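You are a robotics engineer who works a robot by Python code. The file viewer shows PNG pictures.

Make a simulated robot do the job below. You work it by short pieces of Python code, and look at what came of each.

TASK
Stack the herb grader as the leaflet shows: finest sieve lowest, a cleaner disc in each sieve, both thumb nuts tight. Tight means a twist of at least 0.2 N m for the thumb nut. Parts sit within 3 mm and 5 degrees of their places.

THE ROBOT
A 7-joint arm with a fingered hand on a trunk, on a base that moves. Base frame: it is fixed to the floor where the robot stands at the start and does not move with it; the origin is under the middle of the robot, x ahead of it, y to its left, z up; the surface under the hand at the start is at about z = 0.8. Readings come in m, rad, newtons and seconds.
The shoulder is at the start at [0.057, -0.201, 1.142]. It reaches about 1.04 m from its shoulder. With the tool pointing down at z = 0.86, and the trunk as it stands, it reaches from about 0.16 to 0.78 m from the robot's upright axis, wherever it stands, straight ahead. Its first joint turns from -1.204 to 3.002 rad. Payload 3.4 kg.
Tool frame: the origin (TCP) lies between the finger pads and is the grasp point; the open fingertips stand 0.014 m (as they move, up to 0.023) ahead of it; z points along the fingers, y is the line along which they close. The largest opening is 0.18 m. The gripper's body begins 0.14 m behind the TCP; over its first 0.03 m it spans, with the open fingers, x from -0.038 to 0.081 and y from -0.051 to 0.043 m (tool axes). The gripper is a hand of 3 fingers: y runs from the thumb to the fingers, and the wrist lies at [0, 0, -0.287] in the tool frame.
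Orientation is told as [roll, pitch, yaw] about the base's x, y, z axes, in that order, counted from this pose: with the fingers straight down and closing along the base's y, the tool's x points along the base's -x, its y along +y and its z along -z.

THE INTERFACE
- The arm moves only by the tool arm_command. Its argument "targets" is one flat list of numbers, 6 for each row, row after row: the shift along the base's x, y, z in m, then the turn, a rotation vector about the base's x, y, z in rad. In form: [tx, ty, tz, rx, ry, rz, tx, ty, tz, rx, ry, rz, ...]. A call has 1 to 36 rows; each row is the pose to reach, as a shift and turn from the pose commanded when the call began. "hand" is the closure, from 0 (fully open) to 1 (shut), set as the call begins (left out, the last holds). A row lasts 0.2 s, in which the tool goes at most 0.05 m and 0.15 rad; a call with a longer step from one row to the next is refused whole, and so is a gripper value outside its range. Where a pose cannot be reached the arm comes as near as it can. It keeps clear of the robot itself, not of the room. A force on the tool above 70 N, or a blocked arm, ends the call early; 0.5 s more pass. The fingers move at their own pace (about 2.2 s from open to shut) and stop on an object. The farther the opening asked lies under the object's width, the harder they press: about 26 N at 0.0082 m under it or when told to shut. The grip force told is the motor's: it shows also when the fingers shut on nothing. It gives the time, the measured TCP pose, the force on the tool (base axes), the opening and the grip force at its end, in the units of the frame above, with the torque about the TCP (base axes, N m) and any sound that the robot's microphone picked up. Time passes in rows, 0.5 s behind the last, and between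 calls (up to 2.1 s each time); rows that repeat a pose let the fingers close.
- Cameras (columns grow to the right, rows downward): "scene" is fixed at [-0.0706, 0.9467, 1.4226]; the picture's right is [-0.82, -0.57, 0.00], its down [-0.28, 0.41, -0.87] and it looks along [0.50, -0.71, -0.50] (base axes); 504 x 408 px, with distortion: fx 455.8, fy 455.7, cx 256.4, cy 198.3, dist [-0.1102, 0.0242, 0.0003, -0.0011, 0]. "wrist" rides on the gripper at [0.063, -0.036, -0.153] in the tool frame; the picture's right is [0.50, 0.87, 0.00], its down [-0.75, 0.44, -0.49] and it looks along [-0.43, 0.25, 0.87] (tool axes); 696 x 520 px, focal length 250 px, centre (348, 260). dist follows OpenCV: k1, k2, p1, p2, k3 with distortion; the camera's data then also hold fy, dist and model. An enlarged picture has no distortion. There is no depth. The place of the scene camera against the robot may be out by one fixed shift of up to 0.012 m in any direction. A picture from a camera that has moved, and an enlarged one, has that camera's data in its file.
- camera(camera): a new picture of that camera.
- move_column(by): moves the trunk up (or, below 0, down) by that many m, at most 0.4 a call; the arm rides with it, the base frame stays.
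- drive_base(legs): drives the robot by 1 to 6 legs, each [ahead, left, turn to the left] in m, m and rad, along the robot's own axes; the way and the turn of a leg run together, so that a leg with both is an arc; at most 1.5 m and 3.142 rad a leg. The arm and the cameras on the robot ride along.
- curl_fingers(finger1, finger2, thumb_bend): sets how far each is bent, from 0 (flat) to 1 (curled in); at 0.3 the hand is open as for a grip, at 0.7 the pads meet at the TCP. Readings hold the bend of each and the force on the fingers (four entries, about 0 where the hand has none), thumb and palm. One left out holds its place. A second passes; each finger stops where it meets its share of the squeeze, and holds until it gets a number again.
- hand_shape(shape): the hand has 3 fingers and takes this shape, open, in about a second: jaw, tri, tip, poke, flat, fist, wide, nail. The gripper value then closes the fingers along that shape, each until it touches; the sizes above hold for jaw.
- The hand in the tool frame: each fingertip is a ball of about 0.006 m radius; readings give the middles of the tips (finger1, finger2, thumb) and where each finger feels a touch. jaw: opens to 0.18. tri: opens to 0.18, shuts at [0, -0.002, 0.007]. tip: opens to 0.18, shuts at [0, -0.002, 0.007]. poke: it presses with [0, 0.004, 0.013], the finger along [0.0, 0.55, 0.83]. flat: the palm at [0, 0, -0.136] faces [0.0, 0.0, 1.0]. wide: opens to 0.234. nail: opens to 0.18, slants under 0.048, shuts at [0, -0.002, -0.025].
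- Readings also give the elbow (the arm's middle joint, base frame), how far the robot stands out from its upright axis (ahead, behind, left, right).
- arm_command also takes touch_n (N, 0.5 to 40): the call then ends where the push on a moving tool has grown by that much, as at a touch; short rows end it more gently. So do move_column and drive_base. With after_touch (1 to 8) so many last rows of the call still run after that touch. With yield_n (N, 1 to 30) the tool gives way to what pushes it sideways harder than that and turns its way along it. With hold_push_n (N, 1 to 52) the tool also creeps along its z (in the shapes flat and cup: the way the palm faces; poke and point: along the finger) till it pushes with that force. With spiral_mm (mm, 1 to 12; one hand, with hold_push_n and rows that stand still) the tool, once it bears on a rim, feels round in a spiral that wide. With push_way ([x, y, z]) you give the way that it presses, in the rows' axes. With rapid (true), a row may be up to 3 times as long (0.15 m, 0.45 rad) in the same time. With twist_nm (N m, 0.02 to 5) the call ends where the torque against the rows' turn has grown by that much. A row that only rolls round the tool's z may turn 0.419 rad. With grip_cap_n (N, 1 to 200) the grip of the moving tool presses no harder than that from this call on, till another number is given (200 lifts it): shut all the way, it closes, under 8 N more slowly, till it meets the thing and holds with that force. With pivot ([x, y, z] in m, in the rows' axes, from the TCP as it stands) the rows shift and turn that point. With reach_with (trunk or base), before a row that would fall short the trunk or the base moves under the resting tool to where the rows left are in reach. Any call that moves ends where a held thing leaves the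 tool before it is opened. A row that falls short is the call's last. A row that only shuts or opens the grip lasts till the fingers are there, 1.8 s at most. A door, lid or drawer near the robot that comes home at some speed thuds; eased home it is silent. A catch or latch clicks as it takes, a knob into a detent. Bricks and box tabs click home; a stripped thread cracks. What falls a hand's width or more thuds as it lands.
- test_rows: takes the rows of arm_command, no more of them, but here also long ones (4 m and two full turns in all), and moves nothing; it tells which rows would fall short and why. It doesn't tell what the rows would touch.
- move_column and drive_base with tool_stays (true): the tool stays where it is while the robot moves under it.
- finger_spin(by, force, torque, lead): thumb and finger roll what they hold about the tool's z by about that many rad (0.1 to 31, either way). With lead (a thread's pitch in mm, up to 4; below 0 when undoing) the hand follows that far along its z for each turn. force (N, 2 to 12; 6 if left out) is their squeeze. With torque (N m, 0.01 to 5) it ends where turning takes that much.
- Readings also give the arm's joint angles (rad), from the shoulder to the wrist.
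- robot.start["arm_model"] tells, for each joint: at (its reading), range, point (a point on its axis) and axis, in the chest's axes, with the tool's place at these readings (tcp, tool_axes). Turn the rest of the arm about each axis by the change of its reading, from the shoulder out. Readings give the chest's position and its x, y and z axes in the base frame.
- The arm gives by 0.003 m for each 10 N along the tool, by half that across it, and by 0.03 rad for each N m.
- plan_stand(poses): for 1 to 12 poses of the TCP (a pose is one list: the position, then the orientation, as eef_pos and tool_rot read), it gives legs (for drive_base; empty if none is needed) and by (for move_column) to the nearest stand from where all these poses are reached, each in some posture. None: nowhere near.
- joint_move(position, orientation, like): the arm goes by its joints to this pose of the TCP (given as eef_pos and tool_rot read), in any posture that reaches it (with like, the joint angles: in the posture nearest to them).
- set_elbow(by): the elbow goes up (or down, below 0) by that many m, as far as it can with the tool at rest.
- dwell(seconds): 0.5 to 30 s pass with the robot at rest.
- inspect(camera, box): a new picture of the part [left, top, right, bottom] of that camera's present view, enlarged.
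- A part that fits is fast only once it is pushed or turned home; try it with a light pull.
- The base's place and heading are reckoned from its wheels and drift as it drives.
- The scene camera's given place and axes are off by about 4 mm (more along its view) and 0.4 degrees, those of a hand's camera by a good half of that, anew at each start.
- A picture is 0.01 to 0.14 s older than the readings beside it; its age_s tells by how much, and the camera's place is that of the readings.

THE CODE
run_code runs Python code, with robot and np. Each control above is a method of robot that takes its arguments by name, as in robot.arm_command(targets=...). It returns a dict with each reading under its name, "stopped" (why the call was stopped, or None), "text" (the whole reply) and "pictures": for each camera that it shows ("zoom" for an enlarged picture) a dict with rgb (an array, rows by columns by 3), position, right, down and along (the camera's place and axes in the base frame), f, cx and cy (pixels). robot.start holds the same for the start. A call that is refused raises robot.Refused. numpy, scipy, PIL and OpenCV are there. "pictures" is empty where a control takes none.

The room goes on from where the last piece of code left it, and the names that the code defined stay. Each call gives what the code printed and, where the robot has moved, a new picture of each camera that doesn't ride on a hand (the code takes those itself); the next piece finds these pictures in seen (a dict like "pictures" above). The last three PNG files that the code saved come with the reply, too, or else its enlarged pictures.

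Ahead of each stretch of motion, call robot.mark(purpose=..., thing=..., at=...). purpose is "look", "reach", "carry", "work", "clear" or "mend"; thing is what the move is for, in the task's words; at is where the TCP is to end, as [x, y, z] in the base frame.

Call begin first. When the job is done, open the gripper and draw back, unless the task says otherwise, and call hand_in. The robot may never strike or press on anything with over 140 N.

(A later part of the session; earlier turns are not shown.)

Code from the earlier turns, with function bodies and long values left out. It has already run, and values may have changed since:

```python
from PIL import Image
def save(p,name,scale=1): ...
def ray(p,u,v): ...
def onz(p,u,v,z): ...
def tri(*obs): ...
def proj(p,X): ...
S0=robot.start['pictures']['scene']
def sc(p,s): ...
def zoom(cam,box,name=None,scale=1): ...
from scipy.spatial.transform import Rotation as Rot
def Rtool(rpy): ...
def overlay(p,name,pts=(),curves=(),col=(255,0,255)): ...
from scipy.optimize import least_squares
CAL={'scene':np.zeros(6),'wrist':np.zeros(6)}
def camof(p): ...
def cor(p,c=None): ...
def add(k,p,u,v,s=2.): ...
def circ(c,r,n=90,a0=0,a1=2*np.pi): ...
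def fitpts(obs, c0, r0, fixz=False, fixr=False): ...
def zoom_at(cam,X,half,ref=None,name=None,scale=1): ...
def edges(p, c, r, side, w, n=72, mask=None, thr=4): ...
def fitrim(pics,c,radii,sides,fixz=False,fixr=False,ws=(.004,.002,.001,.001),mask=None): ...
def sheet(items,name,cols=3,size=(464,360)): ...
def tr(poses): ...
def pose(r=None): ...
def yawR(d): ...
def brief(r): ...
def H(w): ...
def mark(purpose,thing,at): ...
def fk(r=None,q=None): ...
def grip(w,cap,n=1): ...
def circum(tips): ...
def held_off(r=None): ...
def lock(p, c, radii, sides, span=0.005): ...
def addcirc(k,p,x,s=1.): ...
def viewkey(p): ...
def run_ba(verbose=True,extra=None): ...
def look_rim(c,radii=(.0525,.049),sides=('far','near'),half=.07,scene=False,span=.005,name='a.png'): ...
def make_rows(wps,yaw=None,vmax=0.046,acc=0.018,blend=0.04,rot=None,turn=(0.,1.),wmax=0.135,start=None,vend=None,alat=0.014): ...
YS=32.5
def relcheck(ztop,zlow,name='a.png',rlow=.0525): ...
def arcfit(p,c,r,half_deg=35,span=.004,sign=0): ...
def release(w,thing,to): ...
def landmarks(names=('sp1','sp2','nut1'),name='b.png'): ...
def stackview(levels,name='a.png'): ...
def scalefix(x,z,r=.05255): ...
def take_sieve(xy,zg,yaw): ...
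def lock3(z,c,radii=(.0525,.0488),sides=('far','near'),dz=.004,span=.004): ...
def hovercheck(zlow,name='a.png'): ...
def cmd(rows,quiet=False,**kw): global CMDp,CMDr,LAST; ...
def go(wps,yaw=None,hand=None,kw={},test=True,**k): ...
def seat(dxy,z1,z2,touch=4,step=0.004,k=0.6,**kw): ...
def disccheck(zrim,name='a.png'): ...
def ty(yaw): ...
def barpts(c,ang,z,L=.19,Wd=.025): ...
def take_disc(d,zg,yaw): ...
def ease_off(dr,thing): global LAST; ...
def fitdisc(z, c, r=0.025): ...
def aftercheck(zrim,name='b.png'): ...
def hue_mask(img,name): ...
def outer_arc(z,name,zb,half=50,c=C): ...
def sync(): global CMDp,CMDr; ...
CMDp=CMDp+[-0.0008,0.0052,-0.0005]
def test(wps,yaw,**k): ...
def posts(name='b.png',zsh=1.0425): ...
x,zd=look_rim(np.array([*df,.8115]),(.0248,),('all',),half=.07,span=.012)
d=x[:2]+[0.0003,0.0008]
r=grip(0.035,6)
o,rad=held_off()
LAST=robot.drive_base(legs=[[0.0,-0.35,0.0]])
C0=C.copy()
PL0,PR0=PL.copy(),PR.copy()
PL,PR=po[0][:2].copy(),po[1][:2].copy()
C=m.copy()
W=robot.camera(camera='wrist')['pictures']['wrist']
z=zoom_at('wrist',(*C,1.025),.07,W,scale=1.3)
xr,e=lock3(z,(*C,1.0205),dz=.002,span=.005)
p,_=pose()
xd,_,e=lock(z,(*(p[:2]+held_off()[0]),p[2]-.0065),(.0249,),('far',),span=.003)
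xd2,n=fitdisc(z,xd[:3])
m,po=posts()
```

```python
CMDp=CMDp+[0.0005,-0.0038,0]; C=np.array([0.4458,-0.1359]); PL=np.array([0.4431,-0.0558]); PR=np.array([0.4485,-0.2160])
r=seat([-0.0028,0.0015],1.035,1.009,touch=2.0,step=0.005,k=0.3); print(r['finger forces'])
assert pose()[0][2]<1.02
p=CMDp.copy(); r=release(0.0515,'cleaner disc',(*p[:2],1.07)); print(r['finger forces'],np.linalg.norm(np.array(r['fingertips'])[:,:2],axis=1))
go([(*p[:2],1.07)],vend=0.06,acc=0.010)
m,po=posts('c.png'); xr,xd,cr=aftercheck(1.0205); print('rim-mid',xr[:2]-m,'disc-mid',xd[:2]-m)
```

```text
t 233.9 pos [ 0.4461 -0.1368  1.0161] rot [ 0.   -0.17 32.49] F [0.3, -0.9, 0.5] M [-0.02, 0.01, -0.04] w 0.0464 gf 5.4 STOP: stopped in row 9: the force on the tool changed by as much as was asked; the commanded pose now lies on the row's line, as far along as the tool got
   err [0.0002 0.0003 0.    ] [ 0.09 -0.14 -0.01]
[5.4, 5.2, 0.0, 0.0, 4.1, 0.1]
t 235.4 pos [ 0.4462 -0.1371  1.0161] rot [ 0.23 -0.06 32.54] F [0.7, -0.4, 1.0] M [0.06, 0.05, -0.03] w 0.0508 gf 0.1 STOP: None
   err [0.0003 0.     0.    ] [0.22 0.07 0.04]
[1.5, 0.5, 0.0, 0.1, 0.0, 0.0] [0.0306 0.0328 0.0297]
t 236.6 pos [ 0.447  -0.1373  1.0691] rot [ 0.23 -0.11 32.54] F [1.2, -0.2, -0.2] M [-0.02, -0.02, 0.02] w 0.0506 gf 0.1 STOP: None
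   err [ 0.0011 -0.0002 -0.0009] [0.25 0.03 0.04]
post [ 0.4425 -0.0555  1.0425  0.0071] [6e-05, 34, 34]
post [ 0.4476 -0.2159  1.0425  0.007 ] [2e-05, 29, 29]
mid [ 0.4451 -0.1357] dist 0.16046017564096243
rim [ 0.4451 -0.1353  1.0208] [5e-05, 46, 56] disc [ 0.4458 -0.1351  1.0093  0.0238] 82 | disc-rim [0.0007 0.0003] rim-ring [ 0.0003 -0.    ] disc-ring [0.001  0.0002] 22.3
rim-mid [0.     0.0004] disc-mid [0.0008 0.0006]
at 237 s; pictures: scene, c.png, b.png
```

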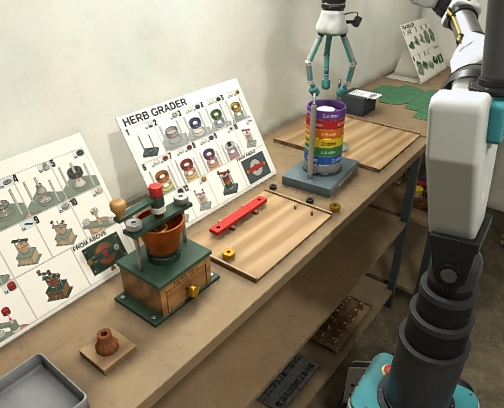

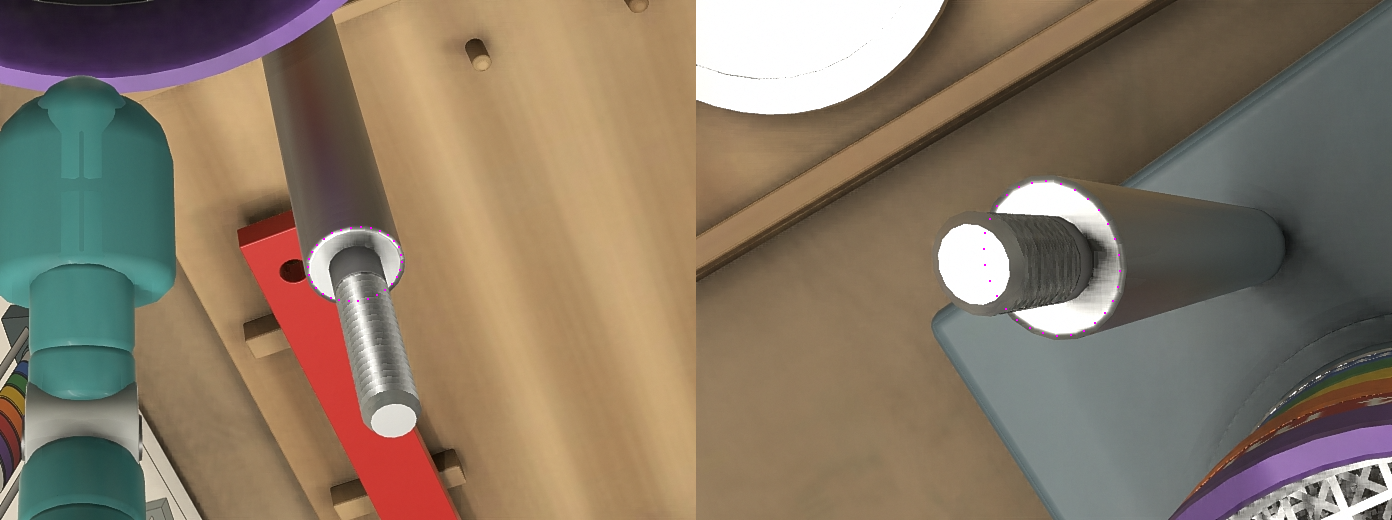

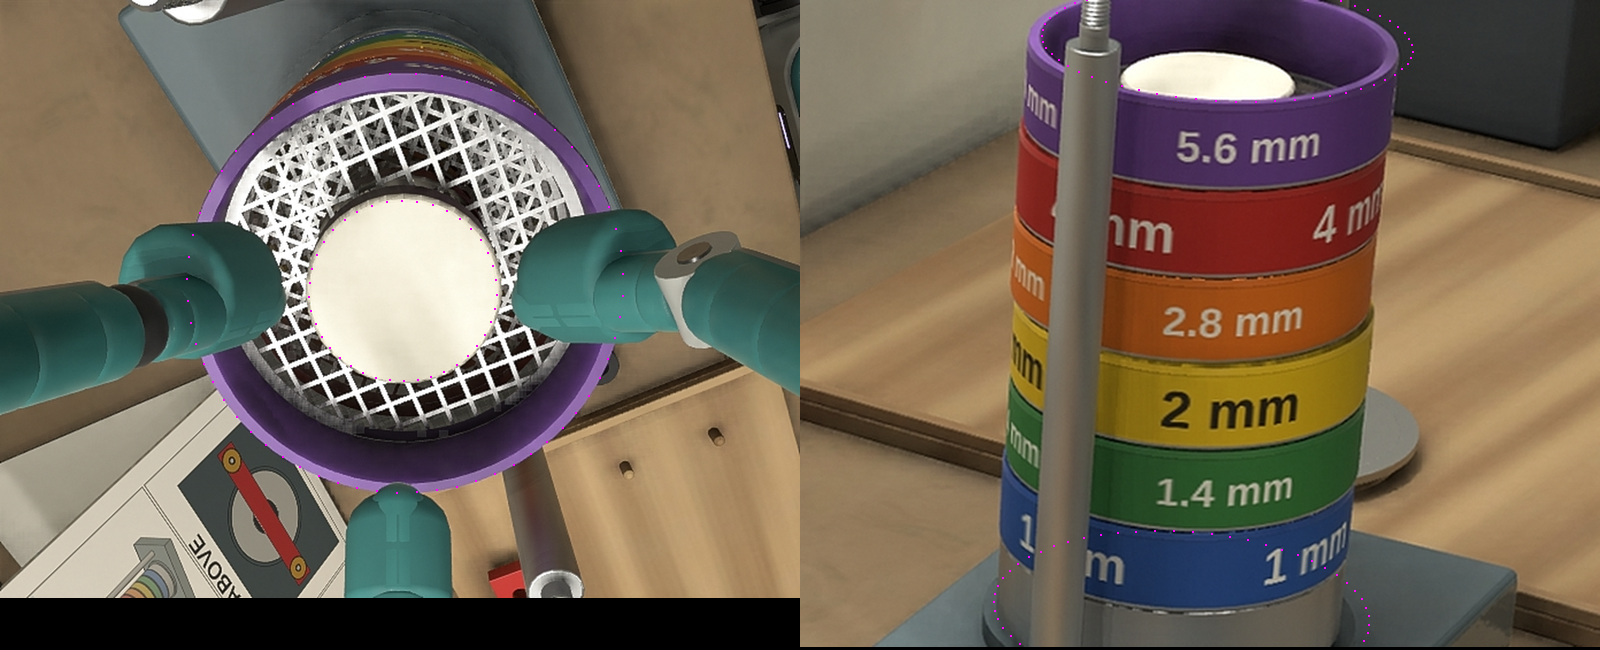

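```python
C=np.array([0.4454,-0.1358]); PL=np.array([0.4428,-0.0557]); PR=np.array([0.4480,-0.2159])
DR=Rot.from_euler('z',-0.55,degrees=True).as_matrix()
def new(X):
    X=np.array(X,float); Y=X.copy(); Y[:2]=DR[:2,:2]@(X[:2]-C0)+C; return Y
CALS0=CAL['scene'].copy(); qs=cor(S0); Rn=DR@np.stack([qs['right'],qs['down'],qs['along']],1); pn=new(qs['position'])
qn=cor(S0,np.zeros(6)); Rc=np.stack([qn['right'],qn['down'],qn['along']],1)
CAL['scene']=np.concatenate([Rc.T@(pn-qn['position']),Rot.from_matrix(Rc.T@Rn).as_rotvec()])
lid=new([0.5107,-0.3286]); p=CMDp.copy(); print(lid)
mark('reach','lid',(*lid,0.835))
go([(*p[:2],1.108),(0.485,-0.26,1.108),(*lid,1.03),(*lid,0.875)],yaw=YS,hand=H(0.058),blend=[.03,.04,.04])
print(LAST['joint angles'],LAST['elbow'])
x,zd=look_rim(np.array([*lid,.836]),(.0197,),('all',),half=.065,span=.006)
xl,_,e=lock(zd,(*x[:2],.818),(.0523,),('far',),span=.003); print(xl,e)
```

```text
[ 0.5069 -0.3346]
t 239.6 pos [ 0.507  -0.3344  0.8733] rot [ 0.23 -0.06 32.54] F [-0.1, -0.4, -0.2] M [0.02, -0.01, 0.0] w 0.0567 gf 0.0 STOP: None
   err [ 0.0001  0.0002 -0.0017] [0.22 0.07 0.04]
[2.129, 1.306, -2.107, 1.581, -1.461, 1.47, 1.23] [0.1674, -0.441, 1.1942]
rim [ 0.5071 -0.3378  0.836   0.0192] [9e-05, 65, 70] rel [ 0.0001 -0.0034 -0.0373]
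[ 0.5071 -0.3378  0.818   0.0519] [5e-05, 42, 44]
at 240 s; pictures: scene, a.png
```

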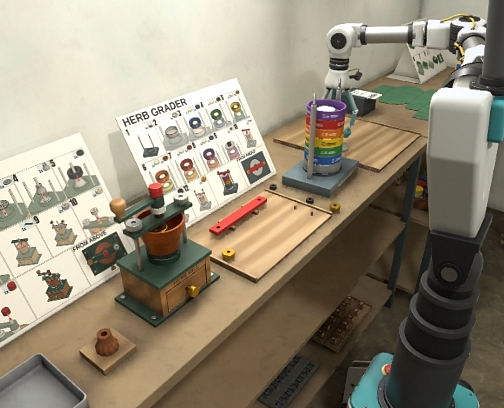

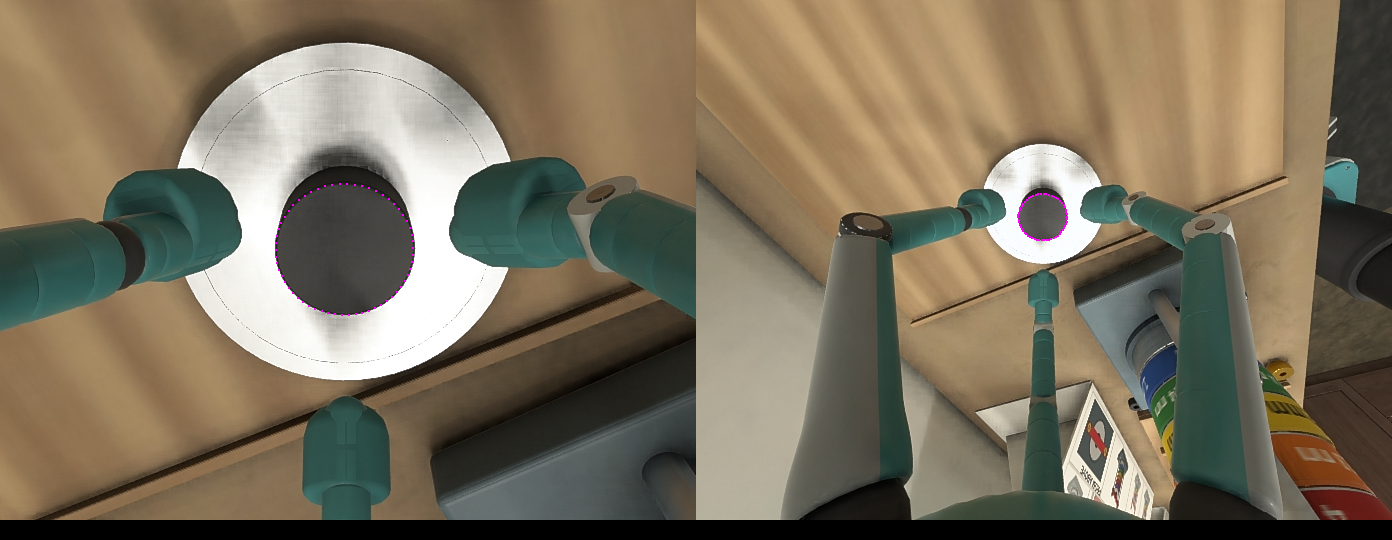

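```python
l=np.array([0.5075,-0.3370])
go([(*l,0.86),(*l,0.8348)],yaw=YS,acc=0.008,vmax=0.016)
r=grip(0.025,8); o,rad=held_off(); print(o,rad)
assert 0.021<rad<0.027 and min(r['finger forces'][0],r['finger forces'][1],r['finger forces'][4])>2.5
mark('carry','lid',(*C,1.042))
go([(*l,1.05),(0.50,-0.30,1.128),(*C,1.128),(*C,1.063)],yaw=YS,blend=[.06,.03,.03])
def lidcheck(name='a.png'):
    p,_=pose(); W=robot.camera(camera='wrist')['pictures']['wrist']; c=np.array([*(p[:2]+held_off()[0]),p[2]-.0175])
    z=zoom_at('wrist',c,.064,W,scale=1.3); xc,e=lock3(z,c,(.0523,),('all',),dz=.003); print('lid',xc,e,'rel',xc-p,held_off())
    xk,_,e=lock(z,xc+[0,0,.018],(.0195,),('far',),span=.003); print('knob',xk,e)
    m,po=posts('c.png'); print('lid-mid',xc[:2]-m)
    zs=zoom_at('scene',(*C,1.035),.085,S0,scale=1.5)
    cur=[circ(xc,.0523,80),circ(xk[:3],xk[3],30)]
    sheet([(z,cur),(zs,cur)],name,cols=2,size=(850,690)); return xc,m
xc,m=lidcheck()
```

```text
t 240.8 pos [ 0.5068 -0.3365  0.8333] rot [ 0.23 -0.06 32.54] F [-0.4, -1.0, 0.0] M [0.01, 0.0, -0.02] w 0.0567 gf 0.0 STOP: None
   err [-0.0007  0.0005 -0.0015] [0.22 0.07 0.04]
t 243.0 pos [ 0.5072 -0.3367  0.8333] rot [ 0.23 -0.11 32.54] F [0.0, -0.5, -0.4] M [0.02, 0.03, 0.0] w 0.0351 gf 8.1 STOP: None
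   err [-0.0003  0.0003 -0.0015] [0.25 0.03 0.04]
ff [6.5, 6.9, 0.1, 0.1, 6.4, 0.0] tips [[0.0206, 0.0116, 0.0067], [-0.0208, 0.0123, 0.0071], [0.0, -0.0231, 0.007]]
[-0.      0.0006] 0.02364042298484438
t 246.8 pos [ 0.4457 -0.1356  1.0638] rot [ 0.23 -0.06 32.54] F [-0.9, -0.4, -1.8] M [-0.01, 0.0, 0.03] w 0.0364 gf 8.2 STOP: None
   err [0.0003 0.0002 0.0008] [0.22 0.07 0.04]
lid [ 0.4455 -0.1352  1.046 ] [4e-05, 59, 63] rel [-0.0002  0.0004 -0.0178] (array([-0.0001,  0.0016]), np.float64(0.02281310538510051))
knob [ 0.4454 -0.1353  1.064   0.0197] [4e-05, 41, 42]
post [ 0.4428 -0.0559  1.0425  0.007 ] [6e-05, 34, 34]
post [ 0.4479 -0.2161  1.0425  0.007 ] [2e-05, 30, 30]
mid [ 0.4453 -0.136 ] dist 0.1602068247396596
lid-mid [0.0002 0.0008]
at 247 s; pictures: scene, c.png, a.png
```

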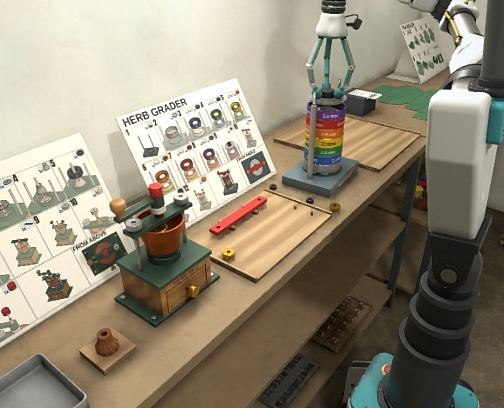

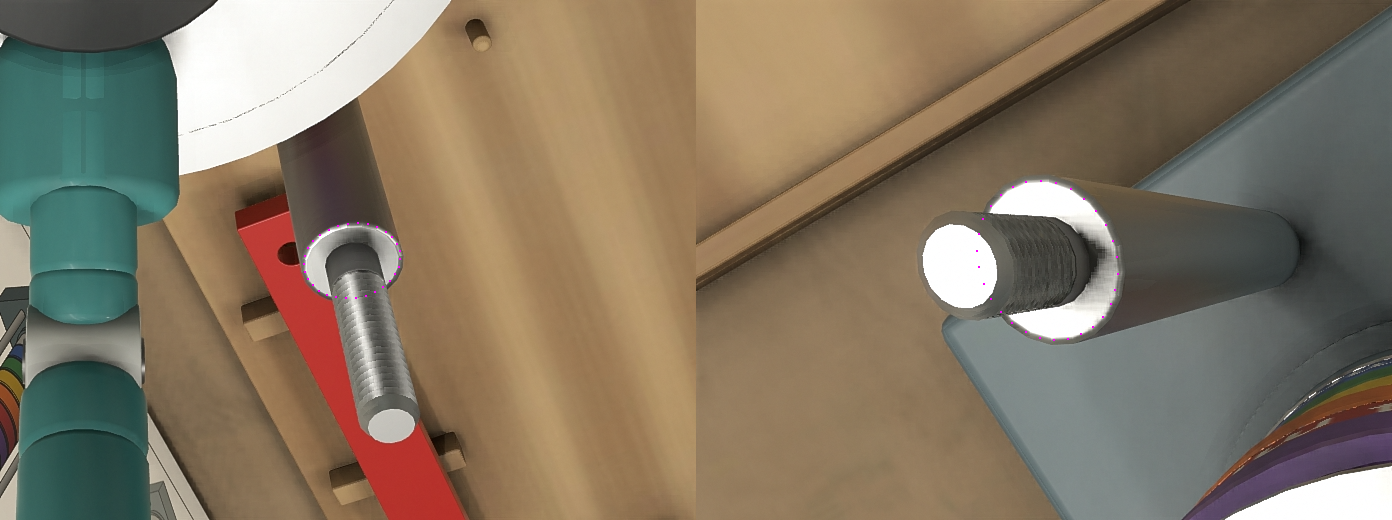

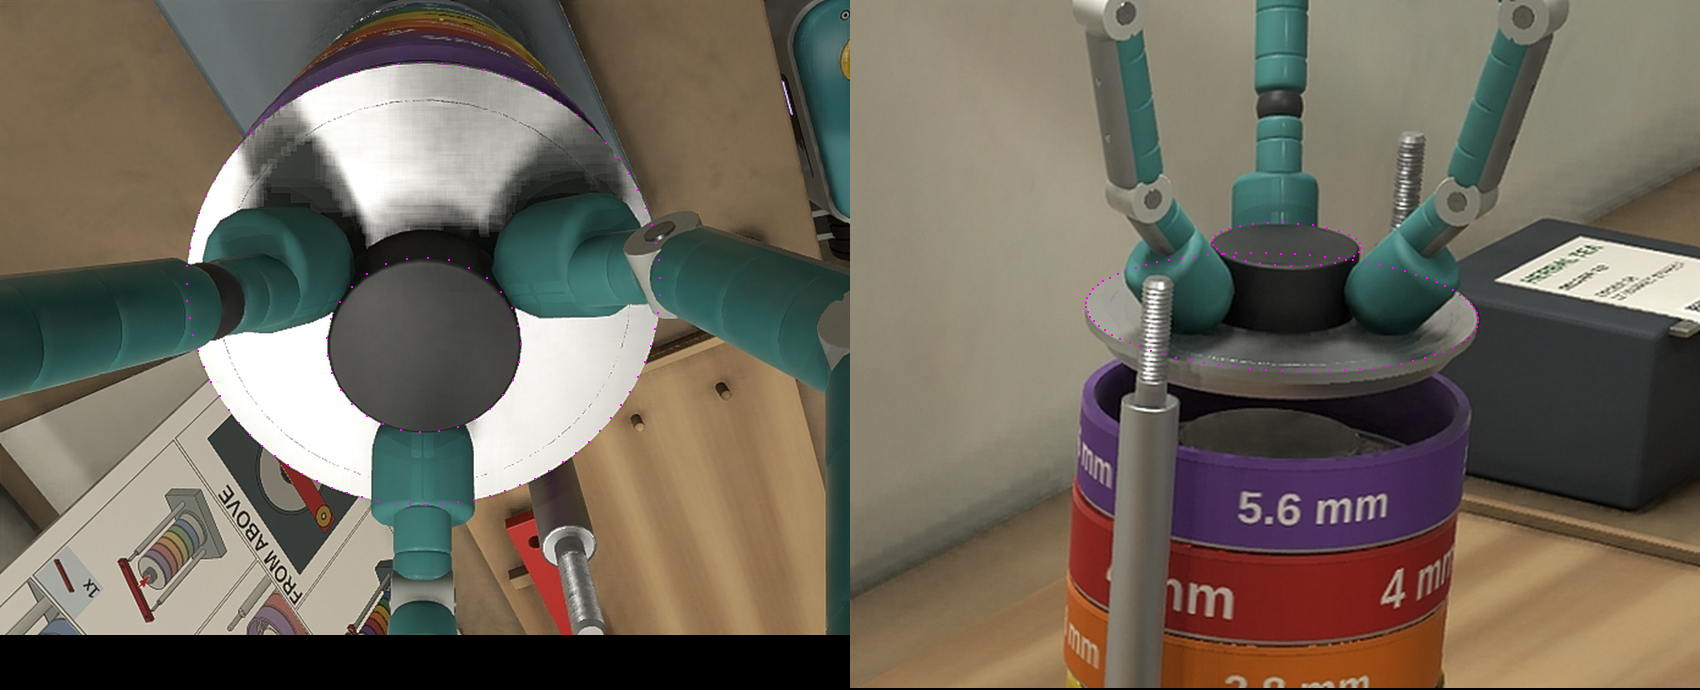

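```python
r=seat(m-xc[:2]+[0,0.0002],1.052,1.035,touch=4,k=0.3)
xc,m=lidcheck()
```

```text
t 249.0 pos [ 0.4444 -0.1365  1.0412] rot [ 0.23 -0.06 32.54] F [-0.6, 1.0, -0.8] M [0.03, 0.03, 0.01] w 0.0365 gf 7.7 STOP: stopped in row 8: the force on the tool changed by as much as was asked; the commanded pose now lies on the row's line, as far along as the tool got
   err [-0.0009 -0.0002  0.    ] [0.22 0.07 0.04]
lid [ 0.4449 -0.1358  1.0243] [4e-05, 57, 62] rel [ 0.0005  0.0007 -0.0169] (array([0.0001, 0.0015]), np.float64(0.02297582905022767))
knob [ 0.4447 -0.1361  1.0423  0.0196] [5e-05, 41, 42]
post [ 0.4426 -0.056   1.0425  0.0071] [6e-05, 33, 34]
post [ 0.4483 -0.216   1.0425  0.007 ] [2e-05, 30, 30]
mid [ 0.4455 -0.136 ] dist 0.16008778004922558
lid-mid [-0.0006  0.0001]
at 249 s; pictures: scene, c.png, a.png
```

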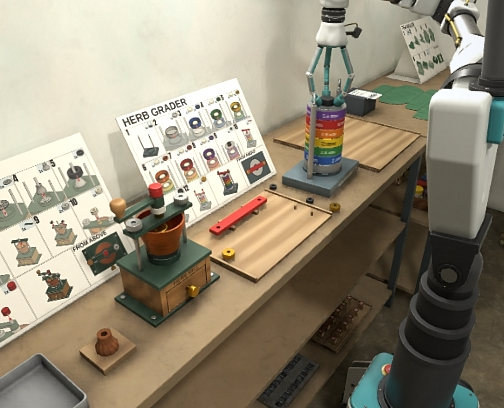

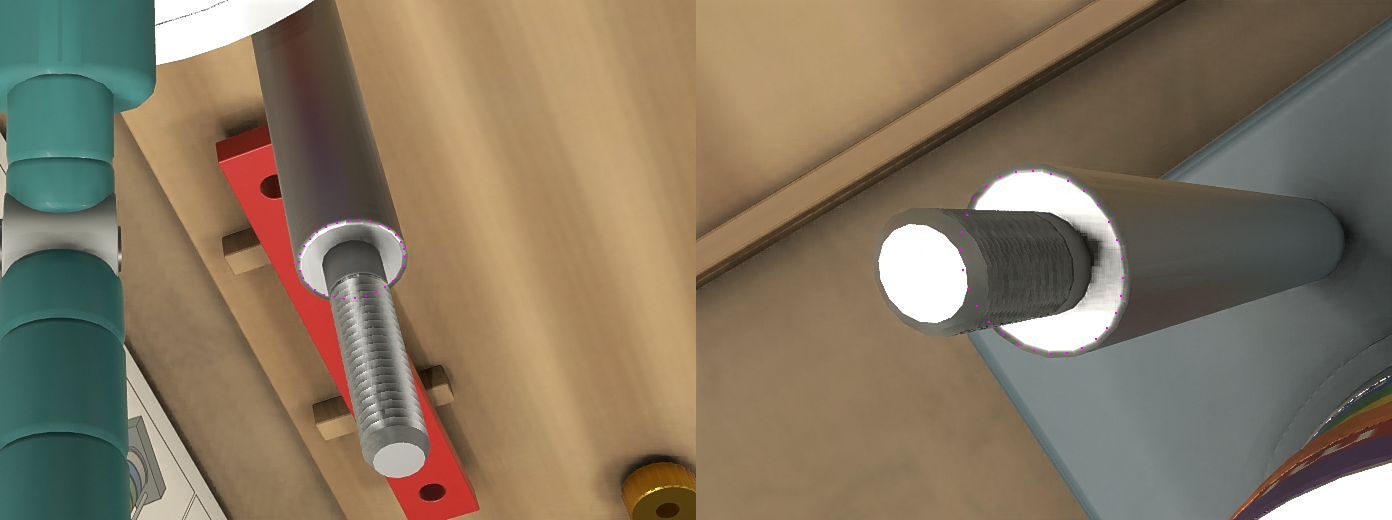

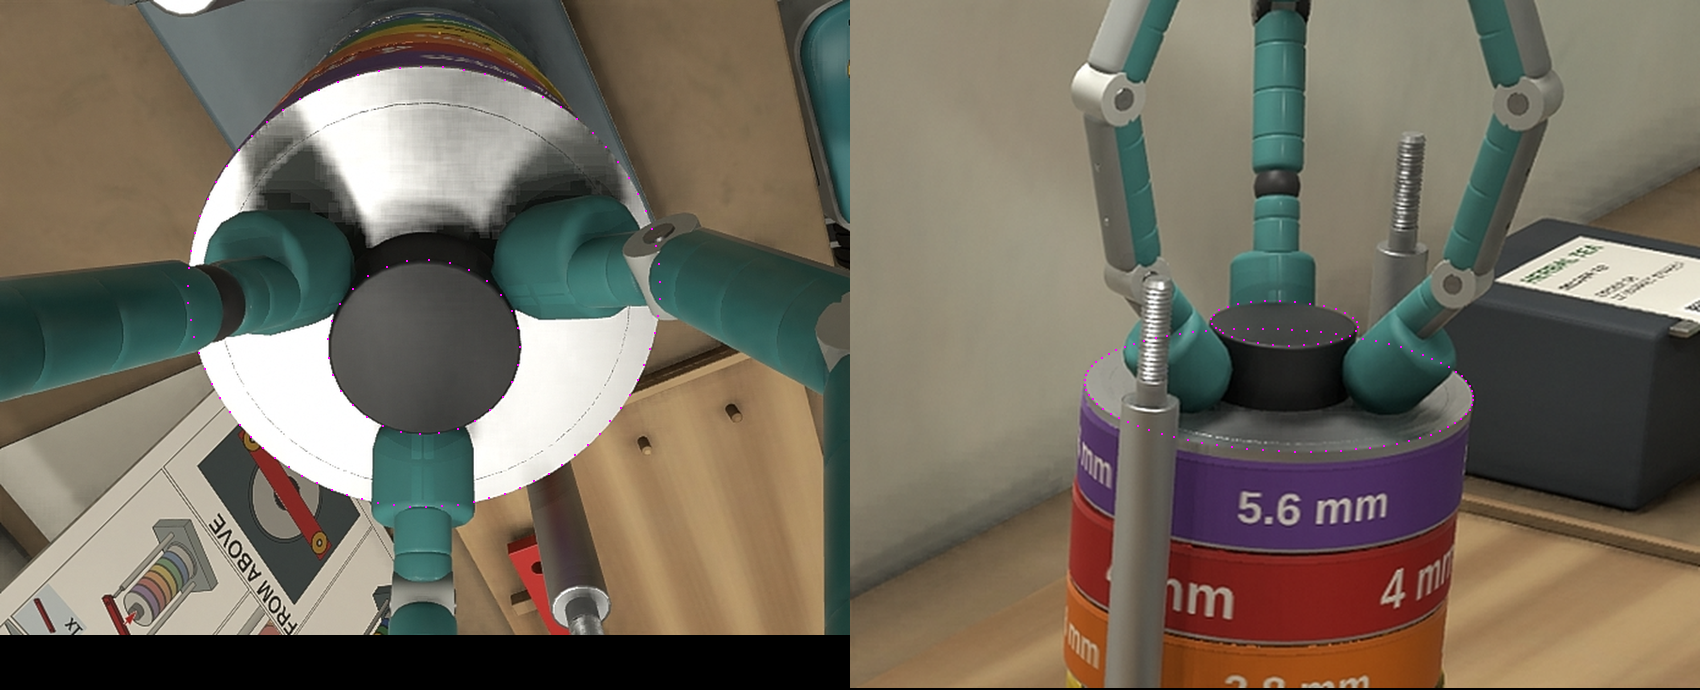

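```python
p=CMDp.copy(); release(0.068,'lid',(*p[:2],1.11))
zs=zoom_at('scene',(*new([0.499,0.196]),.825),.11,S0,scale=2)
def fitbar(pics,c,ang,z,free_z=False):
    # holes by colour
    out=[]
    for p_ in pics:
        q=cor(p_); a=np.radians(ang); e=np.array([np.cos(a),np.sin(a),0]); hs=[]
        for s in(1,-1):
            x,_,er=lock(p_,np.array([*c,z])+s*.08*e,(.005,),('all',),span=.004); hs.append(x); print('  hole',x,er)
        out.append(hs)
    return out
hs=fitbar([zs],new([0.4995,0.196]),87.0,.828)[0]
bc=(hs[0][:2]+hs[1][:2])/2; bd=hs[0][:2]-hs[1][:2]; ba=np.degrees(np.arctan2(bd[1],bd[0])); print(bc,ba,np.linalg.norm(bd))
assert np.linalg.norm(bc-new([0.4995,0.196]))<0.006 and abs(ba-87)<3
t=bc+0.006*ty(ba)
mark('reach','red bar',(*t,0.831))
go([(*p[:2],1.11),(0.47,0.03,1.11),(*t,0.98),(*t,0.868)],yaw=ba,blend=[0.035,0.07,0.06],turn=(.15,.85))
W=robot.camera(camera='wrist')['pictures']['wrist']; zb=zoom_at('wrist',(*bc,.828),.11,W,scale=1.5)
zh=[zoom_at('wrist',(*(bc+s*.08*bd/np.linalg.norm(bd)),.828),.02,W) for s in(1,-1)]
hs=[lock(z_,(*(bc+s*.08*bd/np.linalg.norm(bd)),.828),(.005,),('all',),span=.004) for z_,s in zip(zh,(1,-1))]; print([(h[0],h[2]) for h in hs])
bc2=(hs[0][0][:2]+hs[1][0][:2])/2; bd2=hs[0][0][:2]-hs[1][0][:2]; ba2=np.degrees(np.arctan2(bd2[1],bd2[0])); print(bc2,ba2,np.linalg.norm(bd2))
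sheet([(zb,barpts(bc2,ba2,.828)),(zs,barpts(bc,ba,.828))],'a.png',cols=2,size=(800,640))
```

```text
t 250.4 pos [ 0.4445 -0.1367  1.0414] rot [ 0.23 -0.06 32.54] F [0.3, -0.8, 0.8] M [0.01, -0.01, -0.01] w 0.0677 gf 0.1 STOP: None
   err [-0.0008 -0.0004  0.0002] [0.22 0.07 0.04]
  hole [0.5038 0.2696 0.828  0.0048] [5e-05, 72, 72]
  hole [0.4969 0.1104 0.828  0.0048] [5e-05, 72, 72]
[0.5003 0.19  ] 87.49720620311527 0.15938047481185333
t 254.6 pos [0.4945 0.1915 0.8685] rot [ 0.   -0.34 87.49] F [-0.1, -0.1, 0.7] M [0.0, -0.01, -0.01] w 0.0678 gf 0.1 STOP: None
   err [0.0001 0.0012 0.0005] [ 0.34 -0.02 -0.01]
[(array([0.5062, 0.2713, 0.828 , 0.0049]), [3e-05, 72, 72]), (array([0.499 , 0.1129, 0.828 , 0.0049]), [3e-05, 67, 71])]
[0.5026 0.1921] 87.38036123873113 0.15850657463478923
at 255 s; pictures: scene, a.png
```

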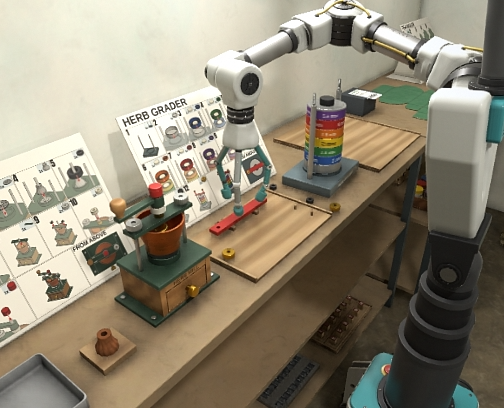

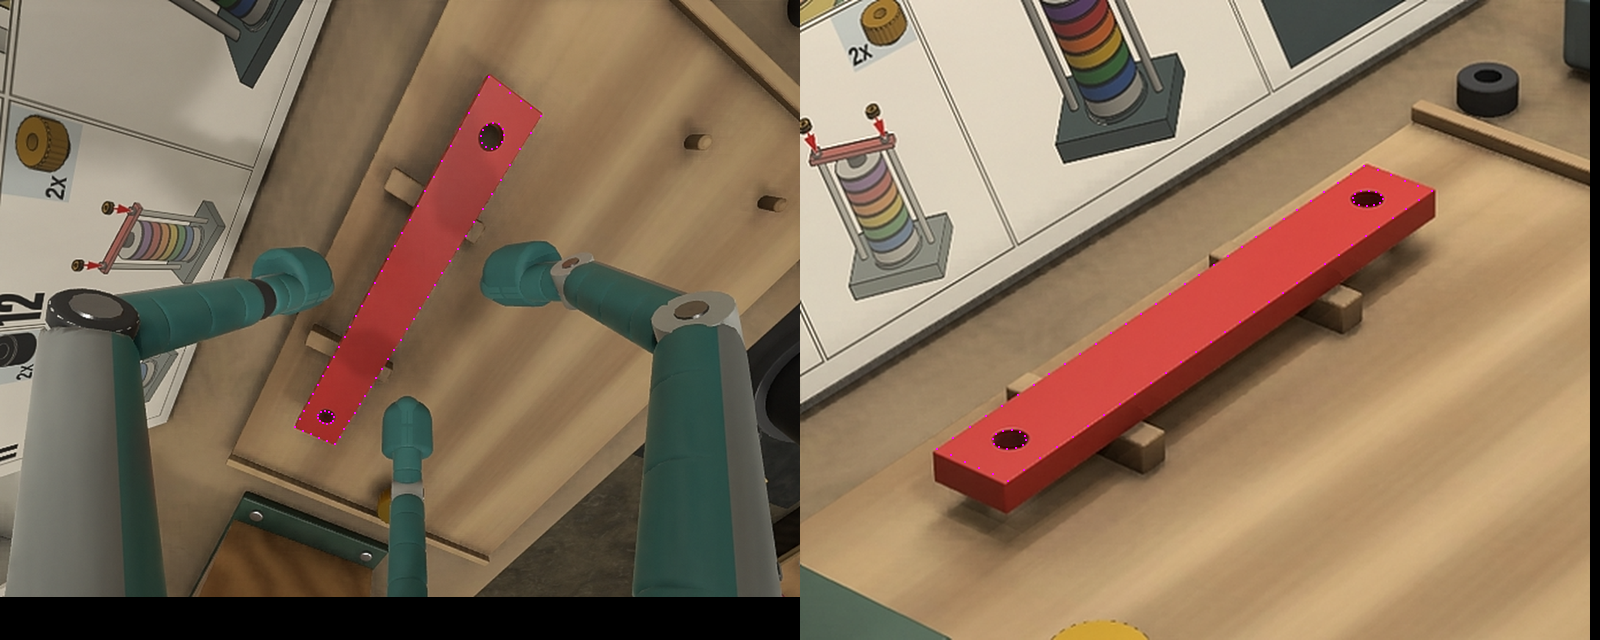

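```python
t=np.array([0.5023,0.1925])+0.0062*ty(87.4)
go([(*t,0.85),(*t,0.8288)],yaw=87.4,acc=0.008,vmax=0.014)
r=grip(0.015,8); print(r.get('touch'))
assert min(r['finger forces'][0],r['finger forces'][1])>2 and r['finger forces'][4]>4
PA=np.degrees(np.arctan2(*(PL-PR)[::-1])); tb=C+0.0065*ty(PA); print(PA,tb)
mark('carry','red bar',(*tb,1.055))
go([(*t,0.93),(0.48,0.13,1.115),(*tb,1.115),(*tb,1.100)],yaw=PA,blend=[.06,.05,.012],vmax=0.04,acc=0.014,turn=(.2,.8))
print(LAST['finger forces'],LAST['fingertips'],LAST['joint angles'])
W=robot.camera(camera='wrist')['pictures']['wrist']; zbar=pose()[0][2]-0.002
zb=zoom_at('wrist',(*C,zbar),.11,W,scale=1.5); zs=zoom_at('scene',(*C,1.085),.10,S0,scale=2)
sheet([(zb,barpts(C,PA,zbar)),(zs,barpts(C,PA,zbar))],'a.png',cols=2,size=(900,720))
```

```text
t 255.9 pos [0.4957 0.1934 0.8286] rot [ 0.   -0.34 87.49] F [-0.4, 0.4, -0.7] M [0.0, -0.02, -0.03] w 0.0678 gf 0.0 STOP: None
   err [-0.0004  0.0006 -0.0002] [ 0.34 -0.02  0.09]
t 257.5 pos [0.4956 0.1927 0.8282] rot [ 0.   -0.34 87.49] F [-0.5, 0.5, -0.4] M [-0.03, -0.01, 0.03] w 0.0307 gf 8.0 STOP: None
   err [-0.0005 -0.0001 -0.0006] [ 0.34 -0.02  0.09]
ff [4.5, 4.6, 0.1, 0.0, 8.7, 0.0] tips [[0.01, 0.0099, 0.0051], [-0.0094, 0.0092, 0.005], [0.0004, -0.0241, 0.0067]]
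[[0.0097, 0.0057, 0.0053], [-0.0095, 0.0067, 0.005], [-0.0001, -0.02, 0.0075]]
91.85913534519568 [ 0.4389 -0.136 ]
t 261.7 pos [ 0.4385 -0.1371  1.1005] rot [ 0.29 -0.17 91.67] F [-0.8, -0.2, -1.0] M [-0.01, 0.01, -0.03] w 0.0304 gf 7.9 STOP: None
   err [-0.0004 -0.0011  0.0005] [ 0.16  0.29 -0.19]
[4.2, 4.2, 0.0, 0.0, 8.5, 0.0] [[0.01, 0.0099, 0.0051], [-0.0084, 0.0103, 0.0035], [0.0004, -0.0241, 0.0067]] [2.309, 1.054, -1.733, 1.827, -1.168, 1.864, 0.764]
at 262 s; pictures: scene, a.png
```

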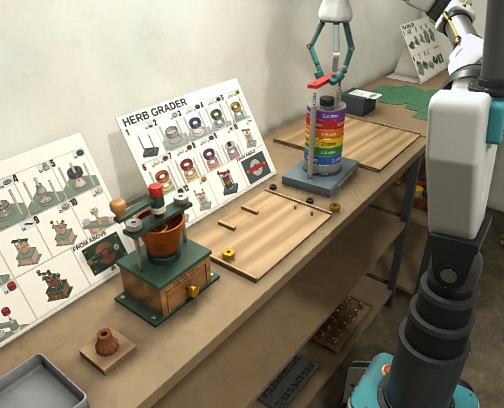

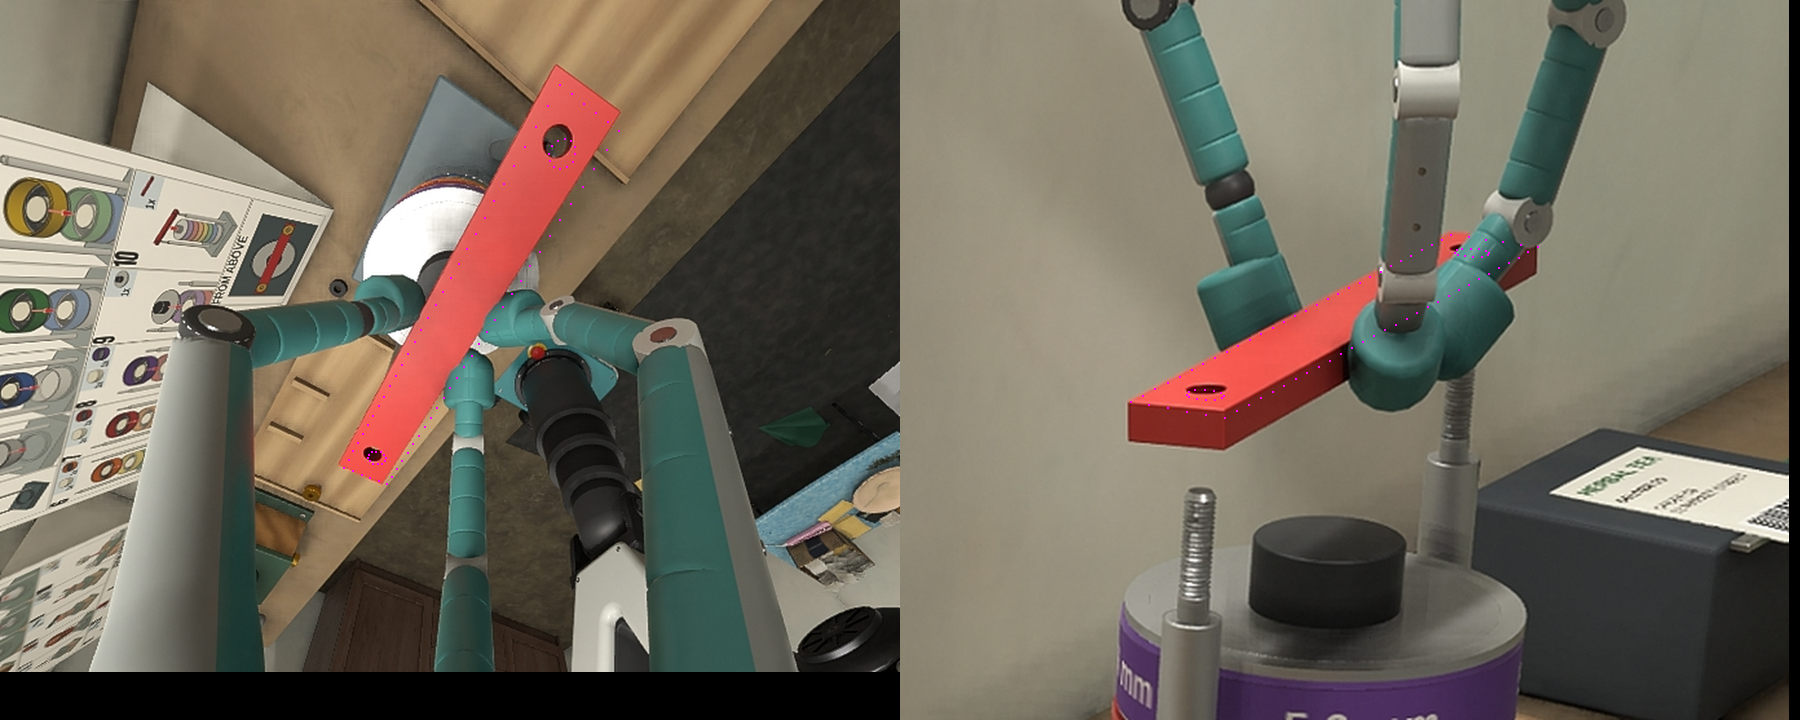

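```python
eL=np.array([*PL,zbar]); eR=np.array([*PR,zbar])
wL=zoom_at('wrist',eL,.022,W); wR=zoom_at('wrist',eR,.028,W); wlid=zoom_at('wrist',(*C,1.0243),.06,W)
sL=zoom_at('scene',(*PL,1.08),.03,S0,scale=1.38); 
M=Image.new('RGB',(1392,1090))
for i,p_ in enumerate([wL,wR,wlid,sL]): M.paste(Image.fromarray(np.asarray(p_['rgb']).astype(np.uint8)),((i%2)*696,(i//2)*520))
M.save('a.png')
```

```text
at 262 s; pictures: a.png
```

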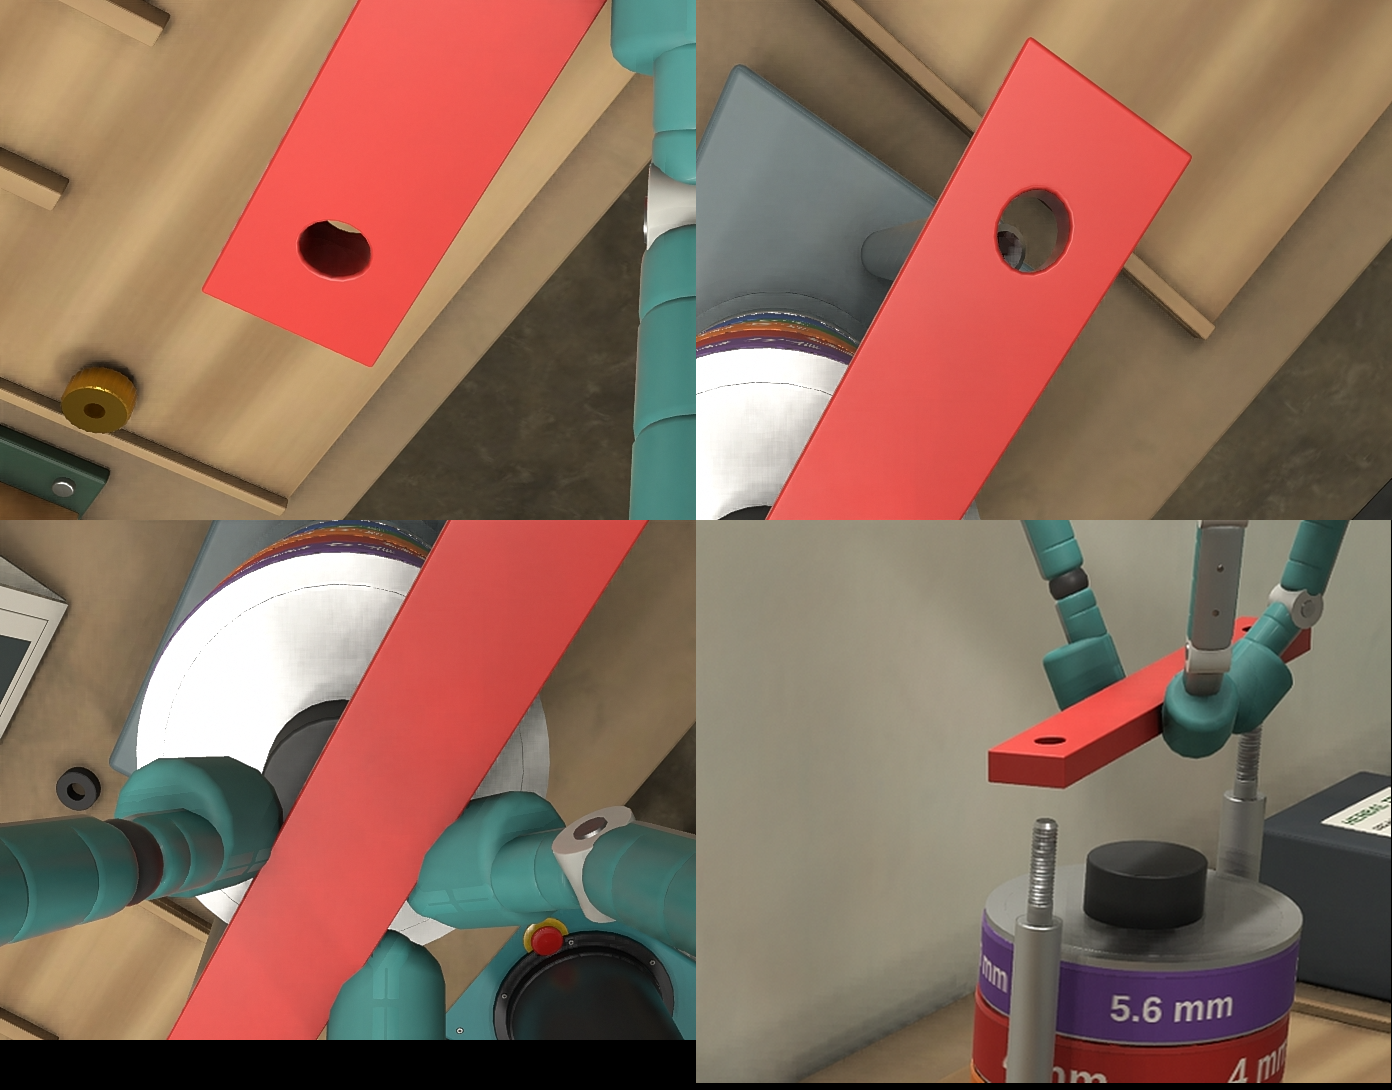

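```python
xl,e=lock3(wlid,(*C,1.0243),(.0523,),('all',),dz=.001); xl0,_,e0=lock(wlid,(*C,1.0243),(.0523,),('all',),span=.004); print('lid',xl,e,xl0,e0)
qs=cor(sL); print('scene studs',proj(qs,[[*PL,1.0746],[*PL,1.0425],[*PR,1.0425],[*(C+[-.0006,0]),1.0423]]))
hL=lock(wL,np.array([*onz(cor(wL),335,249,zbar)]),(.005,),('all',),span=.001); hR=lock(wR,np.array([*onz(cor(wR),338,230,zbar)]),(.005,),('all',),span=.001); print(hL[0],hL[2],hR[0],hR[2])
uL=proj(cor(wL),hL[0][:3])[0]; uR=proj(cor(wR),hR[0][:3])[0]; print(uL,uR)
def barfit(wobs,sobs,sref,lidobs,z0):
    def model(x):
        Rb=(yawR(x[3])*Rot.from_euler('yx',[x[4],x[5]],degrees=True)).as_matrix(); L,Wd=x[6]/2,x[7]/2
        pts={'Lf':(L,-Wd,0),'Ln':(L,Wd,0),'Rf':(-L,-Wd,0),'Rn':(-L,Wd,0),'hL':(.08,0,0),'hR':(-.08,0,0),'Lfb':(L,-Wd,-.01),'Lnb':(L,Wd,-.01),'Rnb':(-L,Wd,-.01),'hLb':(.08,0,-.01),'hRb':(-.08,0,-.01)}
        return {k:x[:3]+Rb@np.array(v) for k,v in pts.items()}
    def f(x):
        Mo=model(x); bw=x[8:11]; bs=x[11:14]; r=[(x[6]-.19)/.002,(x[7]-.025)/.001,*(bw/.0015),*(bs/.002)]
        for p_,k,uv,s in wobs: r+=list((proj(cor(p_),Mo[k]+bw)[0]-uv)/s)
        for p_,k,uv,s in sobs: r+=list((proj(cor(p_),Mo[k]+bs)[0]-uv)/s)
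        for p_,X,uv,s in sref: r+=list((proj(cor(p_),np.array(X)+bs)[0]-uv)/s)
        for p_,X,uv,s in lidobs: r+=list((proj(cor(p_),np.array(X)+bw)[0]-uv)/s)
        return np.array(r)
    s=least_squares(f,[*C,z0,PA,0,0,.19,.025,0,0,0,0,0,0],x_scale=[.001]*3+[1]*3+[.001]*8); Mo=model(s.x)
    print('pose',s.x[:8],'bw',s.x[8:11],'bs',s.x[11:],'cost',s.cost); print(np.round(s.fun,1))
    print('hLb-PL',Mo['hLb']-[*PL,1.0746],'hRb-PR',Mo['hRb']-[*PR,1.0746]); return s.x,Mo
wobs=[(wL,'Lf',(202,290),1.5),(wL,'Ln',(372,367),1.5),(wL,'hL',uL,1),(wR,'Rf',(334,37),1.5),(wR,'Rn',(496,157),1.5),(wR,'hR',uR,1)]
sobs=[(sL,'Lf',(293,232),1),(sL,'Ln',(367,237),1),(sL,'Lfb',(293,262),1),(sL,'Lnb',(367,268),1),(sL,'hL',(354,220),1),(sL,'Rnb',(614,127),2)]
sref=[(sL,(*PL,1.0746),(350,300),1),(sL,(*PL,1.0425),(342,401),1.5),(sL,(*PR,1.0425),(549,275),1.5)]
lidobs=[(wlid,(*(C+[-.0006,.0001]),1.0243),proj(cor(wlid),xl0[:3])[0],1.5)]
xb,Mo=barfit(wobs,sobs,sref,lidobs,zbar)
sheet([(wR,[circ(np.array([*PR,1.0746])+xb[8:11],.003,20),circ(np.array([*PR,1.0736])+xb[8:11],.004,20),circ(np.array([*PR,.832])+xb[8:11],.0075,20)])],'a.png',cols=1,size=(1044,780))
```

```text
lid [ 0.4471 -0.1357  1.0244] [4e-05, 35, 38] [ 0.4471 -0.1356  1.0243  0.0524] [4e-05, 34, 39]
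scene studs [[348.5089 302.1872]
 [342.0924 402.6665]
 [549.2195 276.3664]
 [452.2591 337.3684]]
[ 0.4458 -0.0568  1.0985  0.0049] [9e-05, 63, 67] [ 0.4517 -0.2177  1.0985  0.005 ] [3e-05, 72, 72]
[334.1602 249.707 ] [337.3807 231.5413]
pose [ 0.4469 -0.1375  1.0994 92.1518  0.2868  4.5316  0.1931  0.0253] bw [ 0.0021 -0.0001  0.0005] bs [ 0.0004 -0.001   0.0003] cost 8.664205206280101
[ 1.6  0.3  1.4 -0.1  0.3  0.2 -0.5  0.1  0.7  0.2 -1.1 -0.5  0.   0.2
 -0.3  0.3  0.1 -0.2  0.1 -0.1 -0.8 -1.6  0.6 -0.7 -0.2  1.   0.9  1.2
 -0.3  0.1  0.5 -0.  -1.   0.3  0.4 -0.2  0.4 -0.2  0.9  0.3]
hLb-PL [ 0.0003 -0.0019  0.0144] hRb-PR [ 0.0012 -0.0016  0.0152]
at 262 s; pictures: a.png
```

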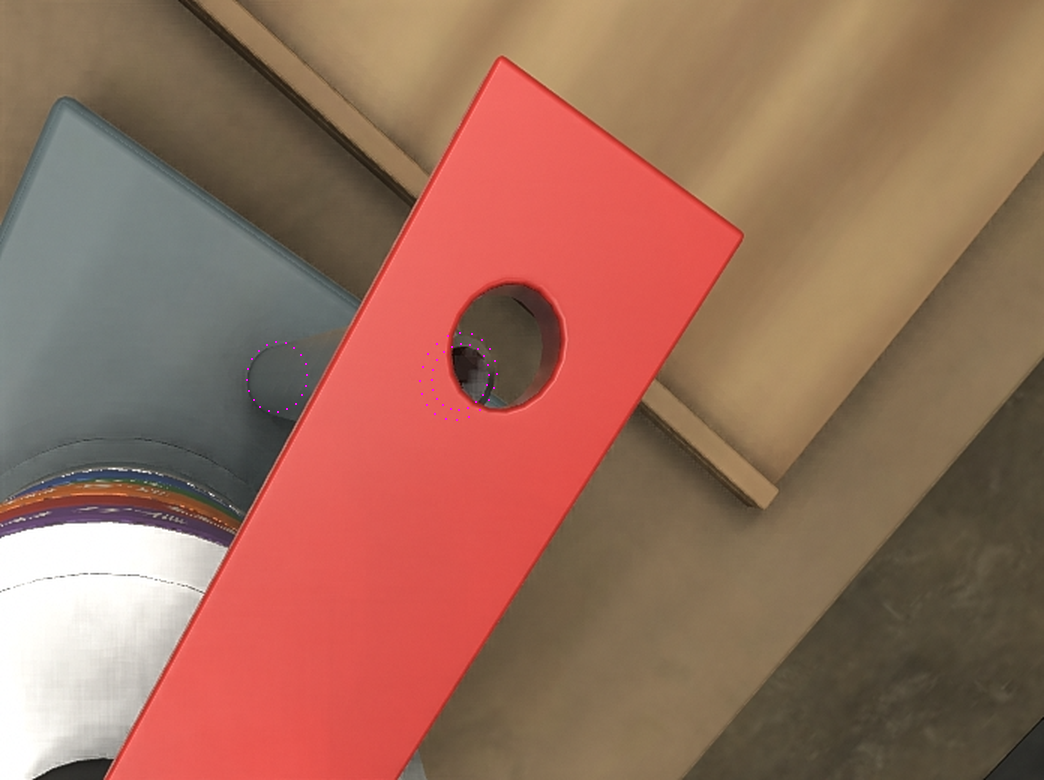

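```python
Rb=yawR(xb[3])*Rot.from_euler('yx',[xb[4],xb[5]],degrees=True); Rc_=yawR(PA)*Rb.inv(); rv=Rc_.as_rotvec(); print(np.degrees(rv))
mid=xb[:3]+Rb.apply([0,0,-.005]); pm,_=pose()
goal=np.array([*C,1.0746+0.0035+0.005]); tcp_new=goal+Rc_.apply(pm-mid); dlt=tcp_new-pm+0.3*(pm-CMDp); print(dlt)
rows=[[*(dlt*u),*(rv*u)] for u in(.2,.5,.8,.95,1)]
cmd(rows)
def barpics():
    global wL,wR,wlid,sL,W,zbar
    W=robot.camera(camera='wrist')['pictures']['wrist']; zbar=pose()[0][2]-0.0015
    wL=zoom_at('wrist',(*PL,zbar),.022,W); wR=zoom_at('wrist',(*PR,zbar),.028,W); wlid=zoom_at('wrist',(*C,1.0243),.06,W); sL=zoom_at('scene',(*PL,1.08),.03,S0,scale=1.38)
    M=Image.new('RGB',(1392,1090))
    for i,p_ in enumerate([wL,wR,wlid,sL]): M.paste(Image.fromarray(np.asarray(p_['rgb']).astype(np.uint8)),((i%2)*696,(i//2)*520))
    M.save('a.png')
barpics()
```

```text
[ 0.445  -4.5188 -0.3038]
[-0.0017  0.0014 -0.0118]
t 262.9 pos [ 0.4355 -0.1365  1.0866] rot [-4.41 -0.63 91.62] F [-0.5, 0.0, -1.2] M [0.01, 0.03, 0.01] w 0.03 gf 8.1 STOP: None
   err [-0.0017 -0.0019 -0.0016] [0.32 0.13 0.05]
at 263 s; pictures: scene, a.png
```

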